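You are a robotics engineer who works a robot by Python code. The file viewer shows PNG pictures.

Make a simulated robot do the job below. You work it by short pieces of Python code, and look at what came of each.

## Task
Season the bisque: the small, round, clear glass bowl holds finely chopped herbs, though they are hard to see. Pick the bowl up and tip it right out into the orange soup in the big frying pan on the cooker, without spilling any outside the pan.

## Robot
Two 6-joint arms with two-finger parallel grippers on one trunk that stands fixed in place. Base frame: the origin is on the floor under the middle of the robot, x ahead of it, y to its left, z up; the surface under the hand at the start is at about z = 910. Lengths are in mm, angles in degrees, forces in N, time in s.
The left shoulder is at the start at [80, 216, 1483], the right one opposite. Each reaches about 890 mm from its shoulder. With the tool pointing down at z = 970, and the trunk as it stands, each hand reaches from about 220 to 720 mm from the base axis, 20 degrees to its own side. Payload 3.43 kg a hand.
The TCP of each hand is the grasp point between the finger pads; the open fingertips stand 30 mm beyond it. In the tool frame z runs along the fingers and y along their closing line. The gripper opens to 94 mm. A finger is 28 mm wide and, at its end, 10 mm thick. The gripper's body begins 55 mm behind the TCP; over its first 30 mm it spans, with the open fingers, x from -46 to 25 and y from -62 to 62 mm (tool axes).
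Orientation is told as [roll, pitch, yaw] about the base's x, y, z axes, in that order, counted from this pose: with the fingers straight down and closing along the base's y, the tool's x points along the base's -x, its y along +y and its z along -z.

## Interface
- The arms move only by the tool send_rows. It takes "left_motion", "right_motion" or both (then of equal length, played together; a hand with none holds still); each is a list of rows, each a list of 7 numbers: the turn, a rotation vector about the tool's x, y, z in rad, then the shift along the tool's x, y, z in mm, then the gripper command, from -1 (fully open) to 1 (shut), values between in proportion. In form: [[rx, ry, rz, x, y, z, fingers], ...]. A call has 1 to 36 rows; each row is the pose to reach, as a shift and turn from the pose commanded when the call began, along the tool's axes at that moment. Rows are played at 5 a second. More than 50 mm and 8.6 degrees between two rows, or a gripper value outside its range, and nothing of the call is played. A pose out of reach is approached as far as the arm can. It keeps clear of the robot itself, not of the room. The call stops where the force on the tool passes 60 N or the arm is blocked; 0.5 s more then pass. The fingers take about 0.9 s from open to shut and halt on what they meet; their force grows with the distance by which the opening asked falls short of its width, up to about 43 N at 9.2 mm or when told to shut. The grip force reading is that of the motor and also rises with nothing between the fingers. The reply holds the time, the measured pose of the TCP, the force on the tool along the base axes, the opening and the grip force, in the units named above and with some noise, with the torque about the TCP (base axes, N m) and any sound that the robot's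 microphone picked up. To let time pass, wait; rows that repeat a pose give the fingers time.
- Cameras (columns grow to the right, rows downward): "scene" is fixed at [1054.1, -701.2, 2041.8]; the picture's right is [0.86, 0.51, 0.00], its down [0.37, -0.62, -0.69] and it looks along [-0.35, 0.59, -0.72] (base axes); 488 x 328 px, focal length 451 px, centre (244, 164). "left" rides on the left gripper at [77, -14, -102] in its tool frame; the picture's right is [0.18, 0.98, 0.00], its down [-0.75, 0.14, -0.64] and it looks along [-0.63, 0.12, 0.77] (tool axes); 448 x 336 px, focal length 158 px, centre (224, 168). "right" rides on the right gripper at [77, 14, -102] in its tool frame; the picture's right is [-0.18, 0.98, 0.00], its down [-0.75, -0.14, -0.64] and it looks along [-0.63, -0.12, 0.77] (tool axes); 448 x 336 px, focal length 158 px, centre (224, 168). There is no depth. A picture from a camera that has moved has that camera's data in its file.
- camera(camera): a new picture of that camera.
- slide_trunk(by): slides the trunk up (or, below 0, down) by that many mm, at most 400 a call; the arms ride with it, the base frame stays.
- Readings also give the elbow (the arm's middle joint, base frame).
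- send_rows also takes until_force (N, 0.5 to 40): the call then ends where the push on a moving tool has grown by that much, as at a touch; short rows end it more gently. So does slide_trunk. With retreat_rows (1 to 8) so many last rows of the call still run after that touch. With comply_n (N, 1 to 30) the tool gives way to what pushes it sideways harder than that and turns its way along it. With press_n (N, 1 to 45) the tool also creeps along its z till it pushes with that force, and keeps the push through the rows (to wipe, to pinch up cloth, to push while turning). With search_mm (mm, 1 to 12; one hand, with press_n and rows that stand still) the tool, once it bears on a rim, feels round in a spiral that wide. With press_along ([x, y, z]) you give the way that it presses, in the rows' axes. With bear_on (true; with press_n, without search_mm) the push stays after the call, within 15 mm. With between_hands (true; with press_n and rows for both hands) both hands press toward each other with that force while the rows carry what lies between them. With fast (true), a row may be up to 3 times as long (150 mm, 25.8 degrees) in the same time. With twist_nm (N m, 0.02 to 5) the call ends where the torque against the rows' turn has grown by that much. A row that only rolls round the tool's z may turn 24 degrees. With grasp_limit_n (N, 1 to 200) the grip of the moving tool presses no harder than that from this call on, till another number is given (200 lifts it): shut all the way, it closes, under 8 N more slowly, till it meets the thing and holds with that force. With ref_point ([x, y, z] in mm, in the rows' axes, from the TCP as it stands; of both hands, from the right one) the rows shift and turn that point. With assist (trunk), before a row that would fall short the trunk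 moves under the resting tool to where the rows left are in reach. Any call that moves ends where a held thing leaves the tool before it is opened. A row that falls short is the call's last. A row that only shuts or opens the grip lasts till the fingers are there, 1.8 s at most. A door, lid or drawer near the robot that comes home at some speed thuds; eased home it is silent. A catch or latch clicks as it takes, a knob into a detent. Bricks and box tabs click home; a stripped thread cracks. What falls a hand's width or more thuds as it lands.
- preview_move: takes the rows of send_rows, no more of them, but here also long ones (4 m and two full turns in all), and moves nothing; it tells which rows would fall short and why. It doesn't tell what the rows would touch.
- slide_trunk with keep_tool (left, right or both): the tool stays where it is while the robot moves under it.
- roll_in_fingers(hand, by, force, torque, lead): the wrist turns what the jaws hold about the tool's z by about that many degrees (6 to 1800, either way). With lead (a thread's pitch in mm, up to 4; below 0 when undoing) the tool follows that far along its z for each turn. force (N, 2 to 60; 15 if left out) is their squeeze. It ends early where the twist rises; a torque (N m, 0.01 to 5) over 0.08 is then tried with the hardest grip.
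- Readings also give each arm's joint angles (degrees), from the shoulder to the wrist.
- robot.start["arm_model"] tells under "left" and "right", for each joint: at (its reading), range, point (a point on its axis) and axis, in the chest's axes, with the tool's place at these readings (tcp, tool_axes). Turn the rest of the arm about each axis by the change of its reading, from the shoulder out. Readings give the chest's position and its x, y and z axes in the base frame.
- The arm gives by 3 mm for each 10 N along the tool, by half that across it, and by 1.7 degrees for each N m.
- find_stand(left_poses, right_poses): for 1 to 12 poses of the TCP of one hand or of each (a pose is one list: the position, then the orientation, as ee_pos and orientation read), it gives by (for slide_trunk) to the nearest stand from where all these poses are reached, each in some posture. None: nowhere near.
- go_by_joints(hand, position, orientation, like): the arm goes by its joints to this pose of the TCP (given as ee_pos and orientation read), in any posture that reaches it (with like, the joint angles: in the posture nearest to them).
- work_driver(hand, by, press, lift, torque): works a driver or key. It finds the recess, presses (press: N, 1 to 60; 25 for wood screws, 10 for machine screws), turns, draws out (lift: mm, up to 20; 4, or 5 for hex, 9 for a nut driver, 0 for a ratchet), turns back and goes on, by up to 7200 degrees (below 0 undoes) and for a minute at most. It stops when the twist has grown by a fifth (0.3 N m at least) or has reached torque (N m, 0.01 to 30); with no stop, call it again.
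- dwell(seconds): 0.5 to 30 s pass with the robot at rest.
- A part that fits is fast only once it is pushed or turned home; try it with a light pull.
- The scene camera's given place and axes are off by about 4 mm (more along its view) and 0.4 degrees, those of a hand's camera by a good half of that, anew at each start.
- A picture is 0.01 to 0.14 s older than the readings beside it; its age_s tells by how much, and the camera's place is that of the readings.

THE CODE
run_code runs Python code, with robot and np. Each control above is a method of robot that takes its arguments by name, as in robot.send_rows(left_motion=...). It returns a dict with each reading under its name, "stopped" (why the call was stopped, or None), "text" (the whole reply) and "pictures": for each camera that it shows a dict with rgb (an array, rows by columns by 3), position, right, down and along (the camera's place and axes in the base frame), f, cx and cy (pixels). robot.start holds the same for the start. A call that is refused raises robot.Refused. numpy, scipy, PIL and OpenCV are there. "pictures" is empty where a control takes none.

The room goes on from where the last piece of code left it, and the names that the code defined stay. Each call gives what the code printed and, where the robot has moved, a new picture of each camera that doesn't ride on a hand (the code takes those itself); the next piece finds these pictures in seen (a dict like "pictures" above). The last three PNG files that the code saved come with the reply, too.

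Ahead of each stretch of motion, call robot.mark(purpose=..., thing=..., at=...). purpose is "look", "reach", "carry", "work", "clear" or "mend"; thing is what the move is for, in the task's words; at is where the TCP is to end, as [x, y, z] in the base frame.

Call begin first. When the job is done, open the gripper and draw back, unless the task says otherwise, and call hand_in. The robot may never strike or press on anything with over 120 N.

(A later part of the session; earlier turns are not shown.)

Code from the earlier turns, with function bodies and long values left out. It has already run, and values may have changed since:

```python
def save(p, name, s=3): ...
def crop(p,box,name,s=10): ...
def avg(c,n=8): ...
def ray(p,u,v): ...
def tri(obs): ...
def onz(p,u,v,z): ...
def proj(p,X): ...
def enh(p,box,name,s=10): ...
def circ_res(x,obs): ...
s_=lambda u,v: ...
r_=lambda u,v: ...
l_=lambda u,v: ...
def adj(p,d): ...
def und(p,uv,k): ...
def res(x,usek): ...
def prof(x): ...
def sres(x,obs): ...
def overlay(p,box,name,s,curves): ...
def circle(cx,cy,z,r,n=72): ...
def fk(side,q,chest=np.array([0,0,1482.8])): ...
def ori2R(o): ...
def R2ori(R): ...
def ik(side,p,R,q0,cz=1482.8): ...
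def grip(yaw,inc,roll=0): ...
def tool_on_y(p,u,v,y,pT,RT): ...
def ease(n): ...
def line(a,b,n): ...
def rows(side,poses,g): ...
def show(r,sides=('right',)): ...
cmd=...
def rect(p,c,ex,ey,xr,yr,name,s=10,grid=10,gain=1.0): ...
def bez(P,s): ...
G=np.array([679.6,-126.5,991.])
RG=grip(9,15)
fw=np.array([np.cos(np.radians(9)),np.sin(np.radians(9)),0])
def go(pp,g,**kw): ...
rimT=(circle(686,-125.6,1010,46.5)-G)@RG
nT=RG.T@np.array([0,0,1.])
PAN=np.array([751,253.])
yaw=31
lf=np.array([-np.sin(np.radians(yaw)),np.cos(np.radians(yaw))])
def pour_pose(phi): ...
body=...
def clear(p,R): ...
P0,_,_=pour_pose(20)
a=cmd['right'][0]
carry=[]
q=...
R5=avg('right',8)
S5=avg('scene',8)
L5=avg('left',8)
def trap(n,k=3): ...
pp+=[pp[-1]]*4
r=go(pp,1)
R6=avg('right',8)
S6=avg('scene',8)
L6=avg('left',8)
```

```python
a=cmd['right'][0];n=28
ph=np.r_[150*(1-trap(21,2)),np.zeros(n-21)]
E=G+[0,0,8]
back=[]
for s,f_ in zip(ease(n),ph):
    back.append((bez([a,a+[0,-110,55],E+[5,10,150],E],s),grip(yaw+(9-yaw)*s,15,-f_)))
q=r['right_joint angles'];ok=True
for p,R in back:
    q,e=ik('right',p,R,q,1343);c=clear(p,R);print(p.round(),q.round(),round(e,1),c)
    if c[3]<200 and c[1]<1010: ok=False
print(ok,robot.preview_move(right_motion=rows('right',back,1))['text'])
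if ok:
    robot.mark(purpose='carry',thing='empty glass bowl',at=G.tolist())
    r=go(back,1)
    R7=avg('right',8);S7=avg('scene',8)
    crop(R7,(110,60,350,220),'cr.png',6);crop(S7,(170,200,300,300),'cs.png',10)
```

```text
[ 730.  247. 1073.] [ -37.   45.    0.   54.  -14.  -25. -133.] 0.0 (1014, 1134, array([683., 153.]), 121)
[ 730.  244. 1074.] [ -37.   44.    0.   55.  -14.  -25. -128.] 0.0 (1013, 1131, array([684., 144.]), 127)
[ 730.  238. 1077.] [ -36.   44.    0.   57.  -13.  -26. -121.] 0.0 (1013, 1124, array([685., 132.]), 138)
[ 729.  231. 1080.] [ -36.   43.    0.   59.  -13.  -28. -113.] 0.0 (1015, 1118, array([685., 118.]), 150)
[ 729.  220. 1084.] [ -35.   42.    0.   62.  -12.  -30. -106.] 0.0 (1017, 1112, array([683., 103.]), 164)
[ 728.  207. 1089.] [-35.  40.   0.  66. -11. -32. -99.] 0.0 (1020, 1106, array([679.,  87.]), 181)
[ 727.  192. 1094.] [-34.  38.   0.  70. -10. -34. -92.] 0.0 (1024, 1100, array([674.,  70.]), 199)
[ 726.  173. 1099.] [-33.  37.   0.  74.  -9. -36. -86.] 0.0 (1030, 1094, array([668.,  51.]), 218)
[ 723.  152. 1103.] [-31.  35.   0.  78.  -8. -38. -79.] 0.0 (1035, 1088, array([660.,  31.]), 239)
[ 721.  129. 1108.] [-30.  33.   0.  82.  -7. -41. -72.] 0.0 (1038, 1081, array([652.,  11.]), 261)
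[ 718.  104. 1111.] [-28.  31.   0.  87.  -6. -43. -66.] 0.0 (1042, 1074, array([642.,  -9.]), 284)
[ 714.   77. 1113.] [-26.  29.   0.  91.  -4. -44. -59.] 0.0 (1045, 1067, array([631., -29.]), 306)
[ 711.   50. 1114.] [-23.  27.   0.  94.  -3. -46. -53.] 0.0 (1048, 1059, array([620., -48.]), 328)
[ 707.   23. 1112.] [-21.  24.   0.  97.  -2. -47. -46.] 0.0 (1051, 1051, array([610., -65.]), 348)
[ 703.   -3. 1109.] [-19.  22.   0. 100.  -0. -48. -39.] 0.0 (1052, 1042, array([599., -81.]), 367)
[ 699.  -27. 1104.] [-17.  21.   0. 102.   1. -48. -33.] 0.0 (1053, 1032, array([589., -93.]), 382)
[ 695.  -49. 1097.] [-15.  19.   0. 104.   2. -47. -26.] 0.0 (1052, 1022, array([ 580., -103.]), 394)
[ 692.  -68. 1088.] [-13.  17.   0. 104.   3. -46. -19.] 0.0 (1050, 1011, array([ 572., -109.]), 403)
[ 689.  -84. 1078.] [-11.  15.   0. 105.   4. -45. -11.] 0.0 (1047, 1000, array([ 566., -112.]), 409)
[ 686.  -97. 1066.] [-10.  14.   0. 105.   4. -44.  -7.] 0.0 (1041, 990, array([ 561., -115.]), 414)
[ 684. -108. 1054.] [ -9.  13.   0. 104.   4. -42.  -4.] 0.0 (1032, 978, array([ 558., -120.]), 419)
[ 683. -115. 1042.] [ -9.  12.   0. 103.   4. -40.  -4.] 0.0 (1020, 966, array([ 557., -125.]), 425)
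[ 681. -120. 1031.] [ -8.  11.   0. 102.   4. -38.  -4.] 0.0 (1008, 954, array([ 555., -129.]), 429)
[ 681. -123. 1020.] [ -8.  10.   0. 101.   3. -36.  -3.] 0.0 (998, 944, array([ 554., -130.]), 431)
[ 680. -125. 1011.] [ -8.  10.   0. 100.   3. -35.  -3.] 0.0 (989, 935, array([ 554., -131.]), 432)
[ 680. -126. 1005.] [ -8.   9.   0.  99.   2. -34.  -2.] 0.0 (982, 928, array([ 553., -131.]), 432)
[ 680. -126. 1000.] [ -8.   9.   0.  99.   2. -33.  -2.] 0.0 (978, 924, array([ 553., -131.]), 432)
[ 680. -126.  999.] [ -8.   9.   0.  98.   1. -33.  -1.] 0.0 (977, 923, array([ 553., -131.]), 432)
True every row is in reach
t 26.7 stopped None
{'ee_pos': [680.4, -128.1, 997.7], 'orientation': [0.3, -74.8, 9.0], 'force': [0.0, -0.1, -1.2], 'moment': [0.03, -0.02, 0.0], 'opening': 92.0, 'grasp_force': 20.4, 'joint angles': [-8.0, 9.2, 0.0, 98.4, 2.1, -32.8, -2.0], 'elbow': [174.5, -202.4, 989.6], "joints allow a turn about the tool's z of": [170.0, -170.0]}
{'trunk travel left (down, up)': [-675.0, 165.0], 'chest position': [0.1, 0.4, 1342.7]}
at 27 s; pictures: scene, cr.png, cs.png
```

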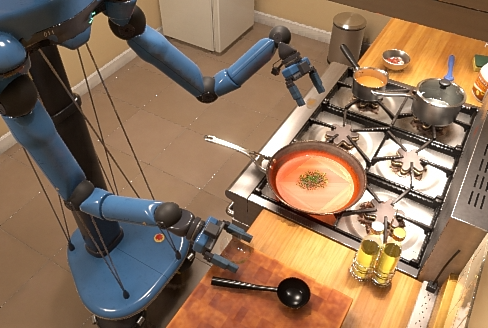

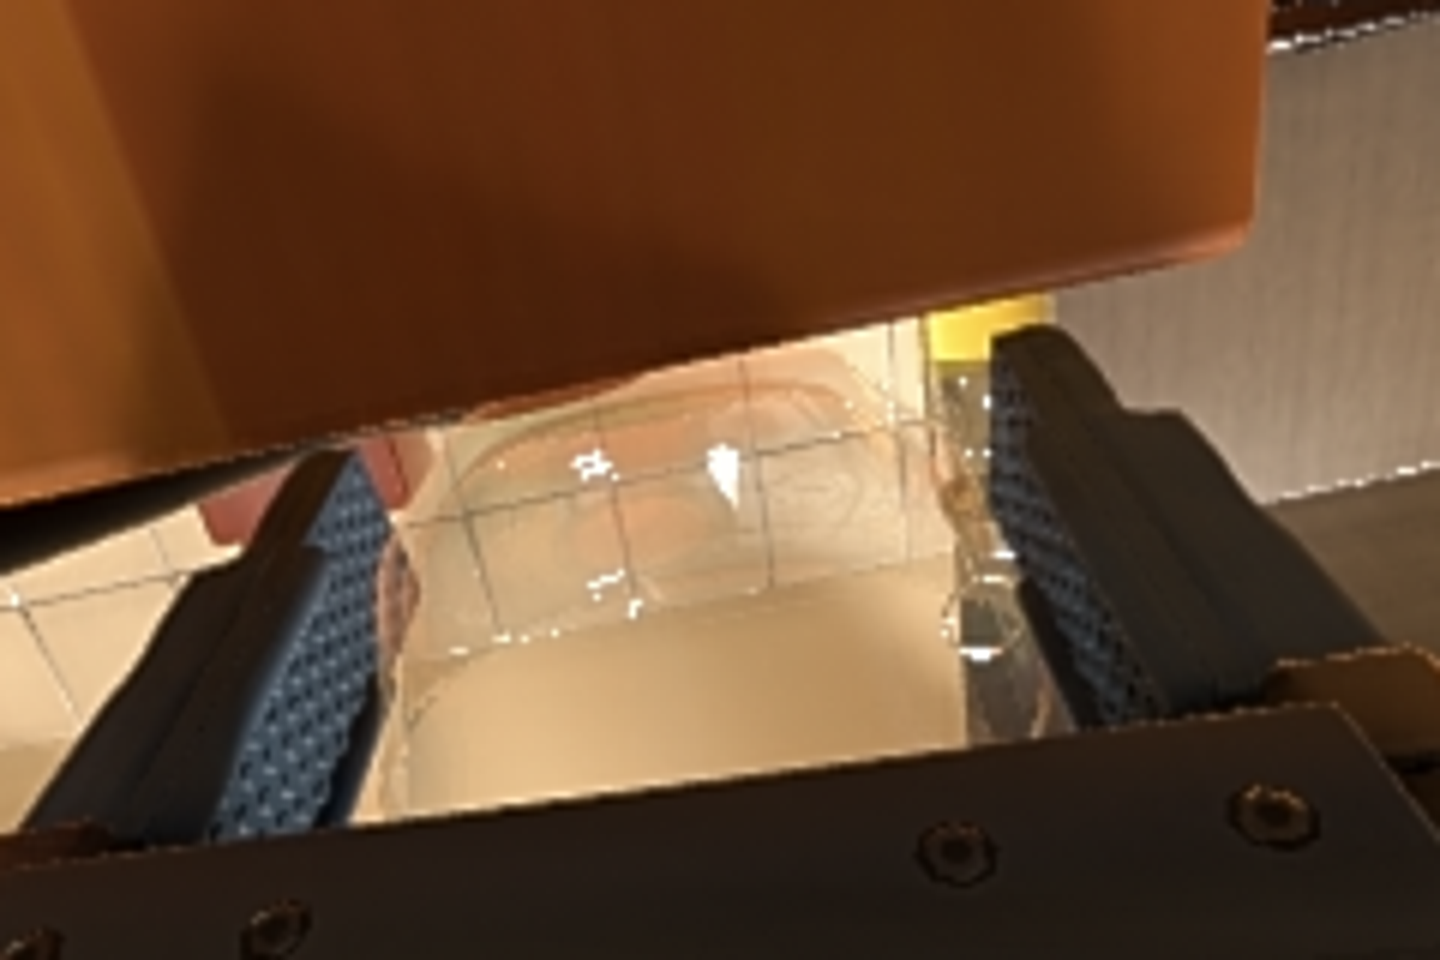

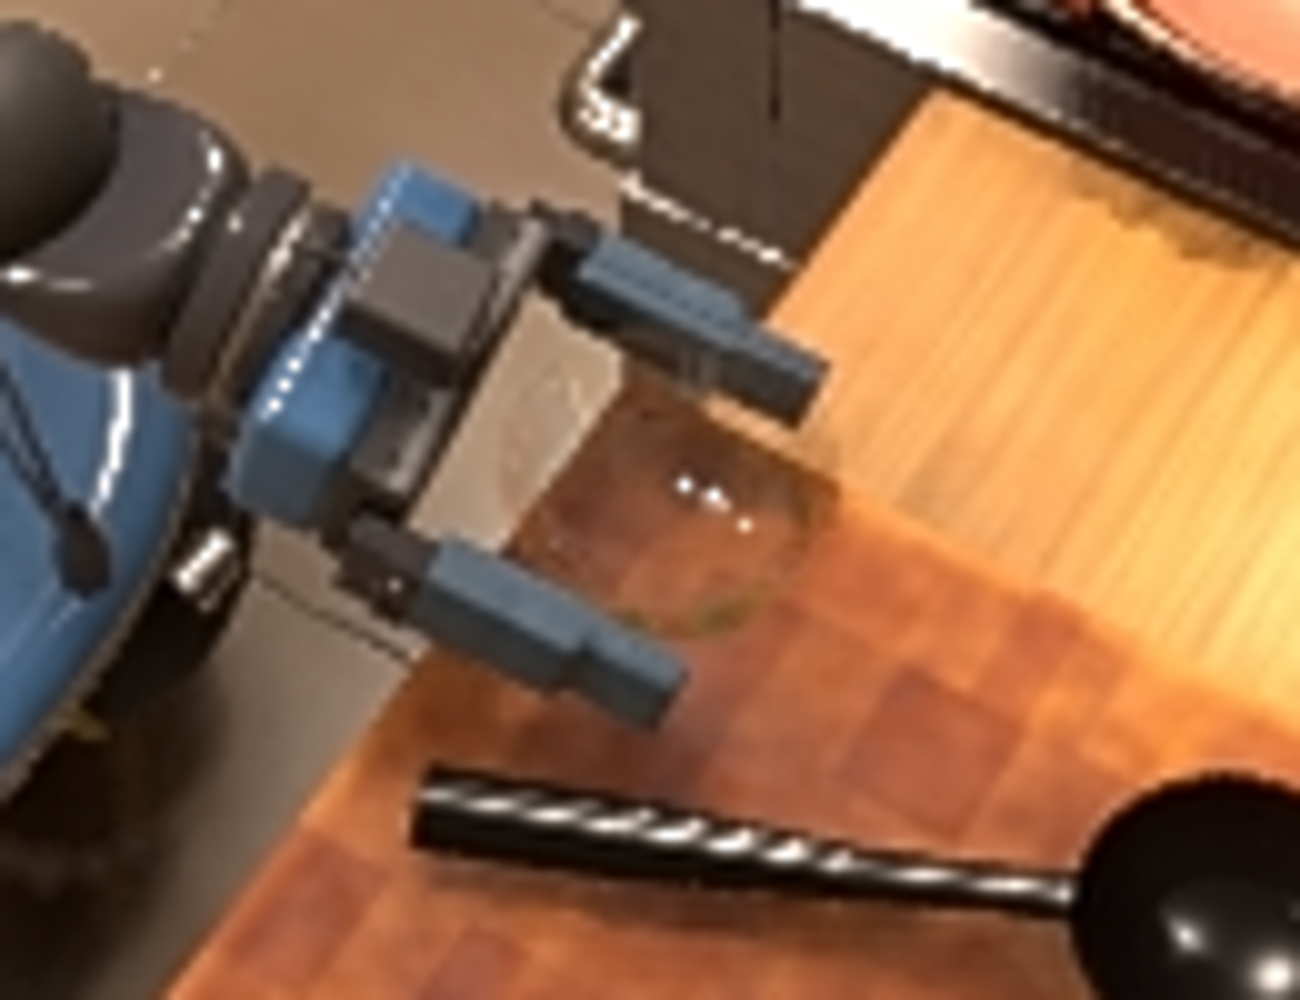

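```python
pp=[(G+[0,0,d],RG) for d in (5.5,3,1.5,0.3,-0.7)]
r=go(pp,1,until_force=2.5)
```

```text
t 28.4 stopped stopped in row 5 (right hand): the force on the tool changed by as much as was asked; the commanded pose now lies on the row's line, as far along as the tool got
{'ee_pos': [679.8, -125.6, 990.9], 'orientation': [0.3, -74.7, 9.0], 'force': [-0.3, -0.2, -0.4], 'moment': [0.0, 0.03, 0.01], 'opening': 92.0, 'grasp_force': 20.9, 'joint angles': [-8.1, 9.0, 0.0, 97.4, 1.9, -31.7, -1.8], 'elbow': [173.4, -202.5, 987.8], "joints allow a turn about the tool's z of": [170.0, -170.0]}
{'trunk travel left (down, up)': [-675.0, 165.0], 'chest position': [0.3, 0.4, 1342.7], 'stopped in row 5 (right hand)': "the force on the tool changed by as much as was asked; the commanded pose now lies on the row's line, as far along as the tool got"}
at 28 s; pictures: scene
```

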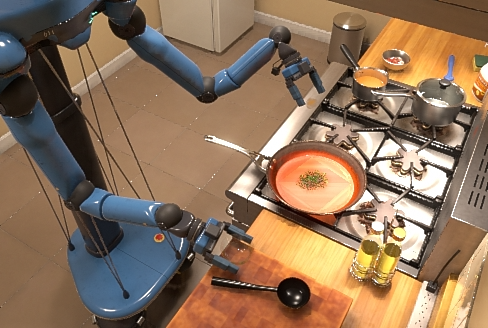

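```python
cmd['right']=(G.copy(),RG)
End=G-135*fw+[0,0,55]
robot.mark(purpose='clear',thing='empty glass bowl',at=End.round(1).tolist())
r=go([cmd['right']],-1)
if r['right_opening']>93.5:
    pp=[]
    for s in ease(11):
        pp.append((G-135*fw*s+[0,0,55*np.clip((s-.25)/.75,0,1)**2],RG))
    r=go(pp,-1)
R8=avg('right',8);S8=avg('scene',8);L8=avg('left',8)
save(R8,'cr.png');save(S8,'cs.png');save(L8,'cl.png')
```

```text
t 28.9 stopped None
{'ee_pos': [679.0, -126.1, 990.6], 'orientation': [0.2, -74.8, 9.0], 'force': [-0.3, 0.0, -0.2], 'mean force': [0.2, 0.05, -0.14], 'moment': [0.0, 0.01, 0.01], 'opening': 93.9, 'grasp_force': 0.1, 'joint angles': [-8.1, 8.9, 0.0, 97.5, 2.0, -31.7, -1.9], 'elbow': [173.3, -203.7, 992.1], "joints allow a turn about the tool's z of": [170.0, -170.0]}
{'trunk travel left (down, up)': [-675.0, 165.0], 'chest position': [-0.0, 0.5, 1342.7]}
t 31.5 stopped None
{'ee_pos': [545.3, -147.5, 1045.9], 'orientation': [0.3, -74.7, 9.0], 'force': [0.8, 0.2, 1.3], 'moment': [0.0, 0.01, 0.01], 'opening': 93.9, 'grasp_force': 0.0, 'joint angles': [-7.6, -9.4, 0.0, 128.2, 2.1, -44.1, -1.9], 'elbow': [57.4, -221.2, 976.9], "joints allow a turn about the tool's z of": [170.0, -170.0]}
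{'trunk travel left (down, up)': [-675.0, 165.0], 'chest position': [-0.1, 0.5, 1342.7]}
at 31 s; pictures: scene, cr.png, cs.png, cl.png
```

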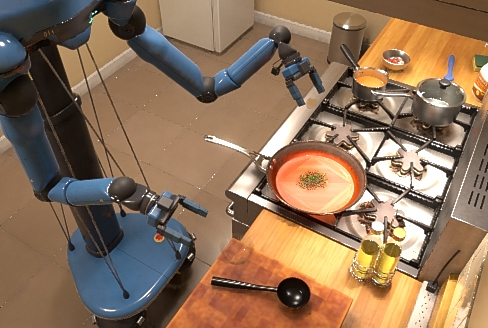

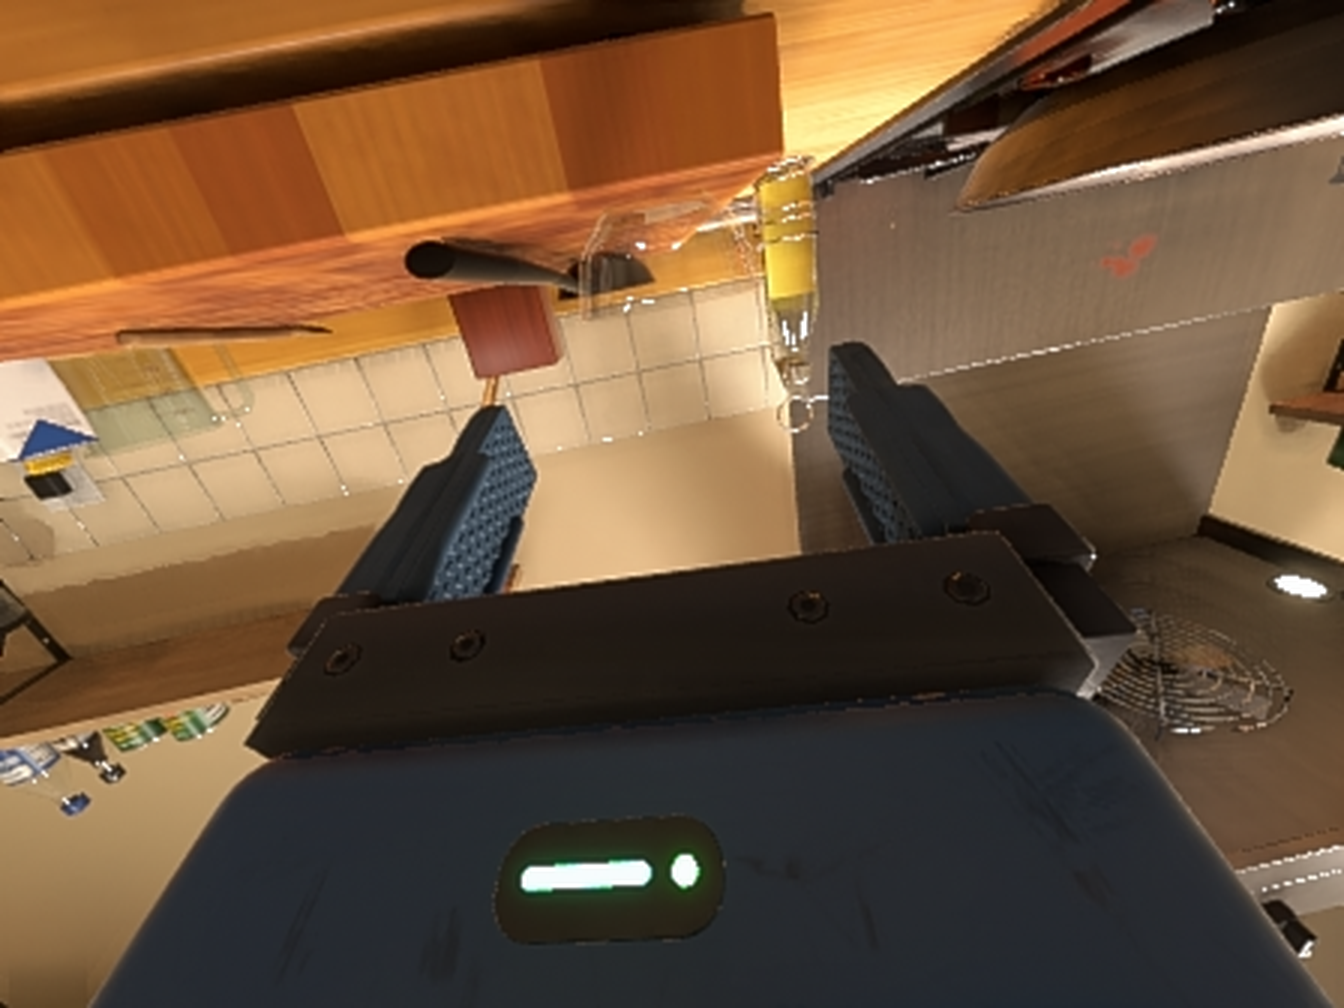

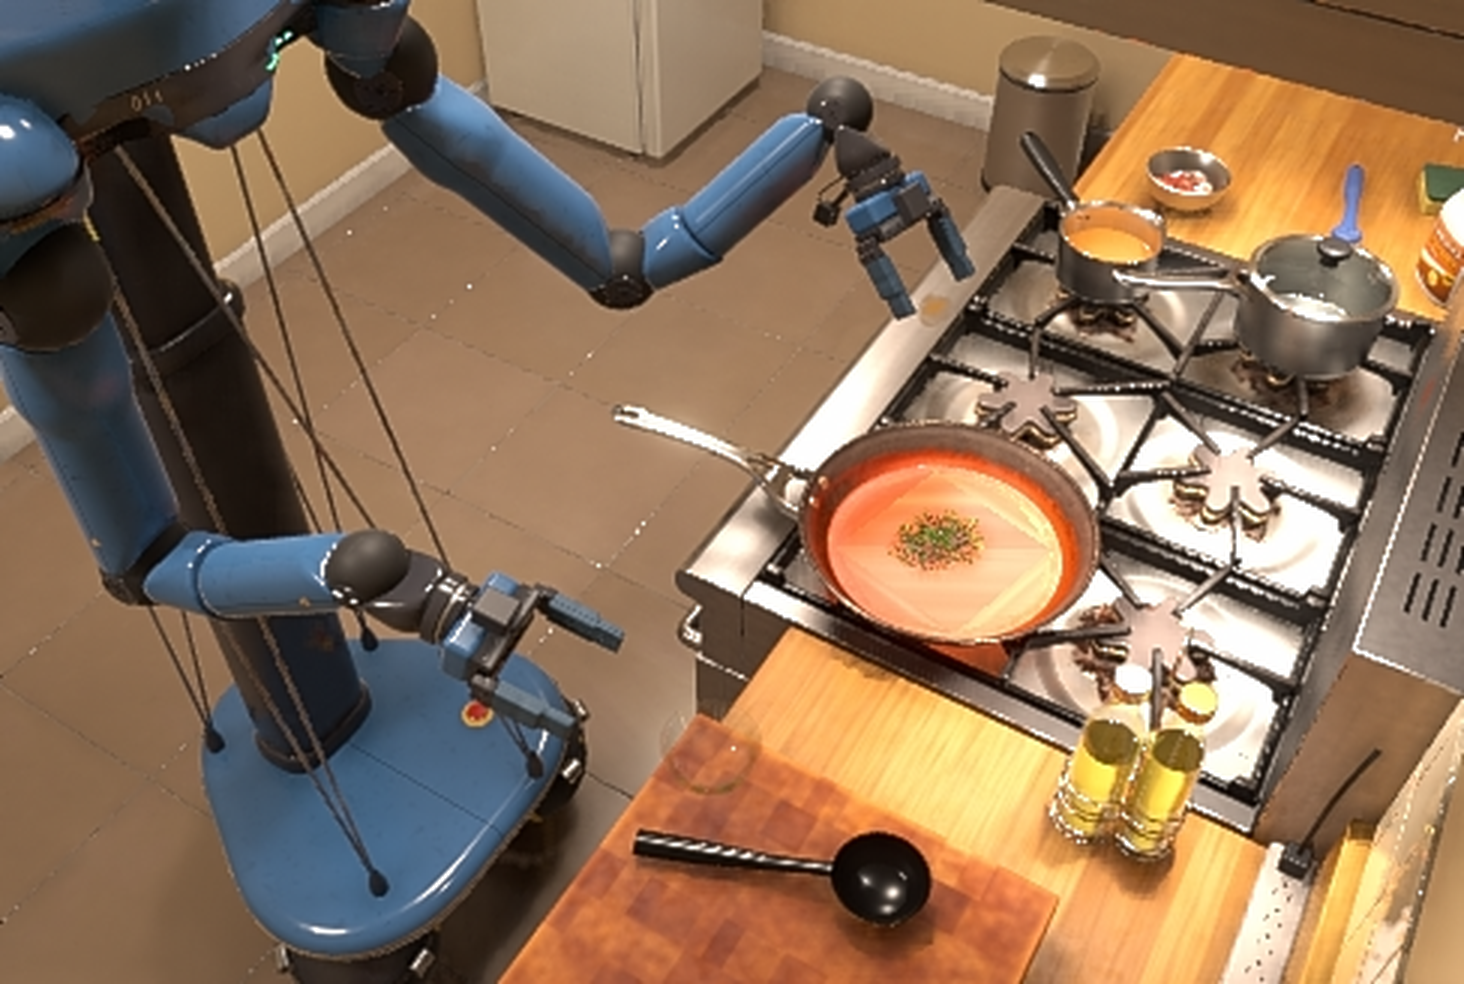

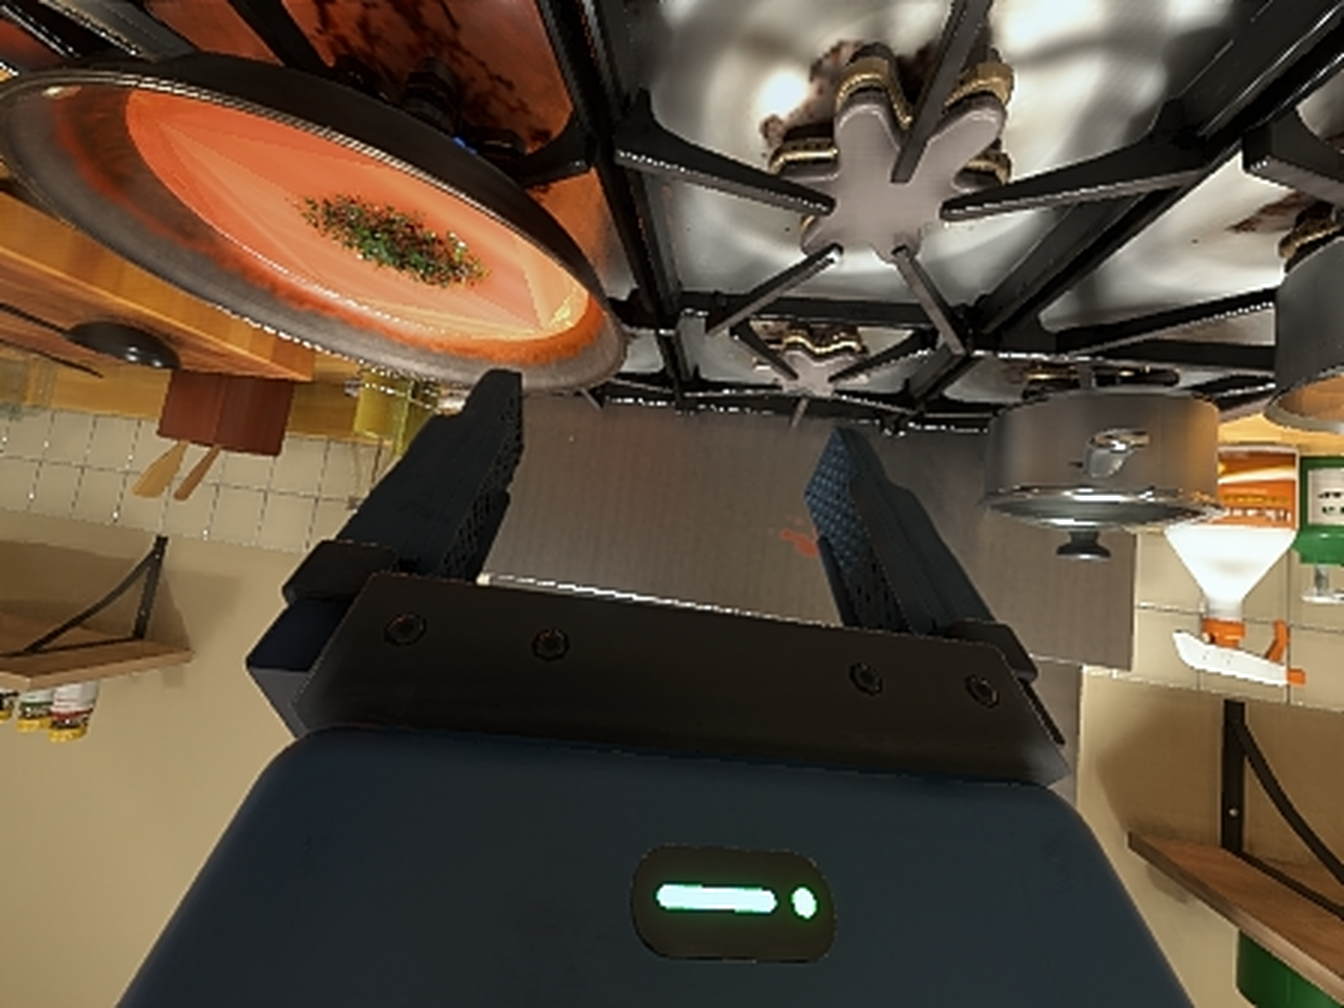

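Request:
hand_in()

```text
Handed in.
```

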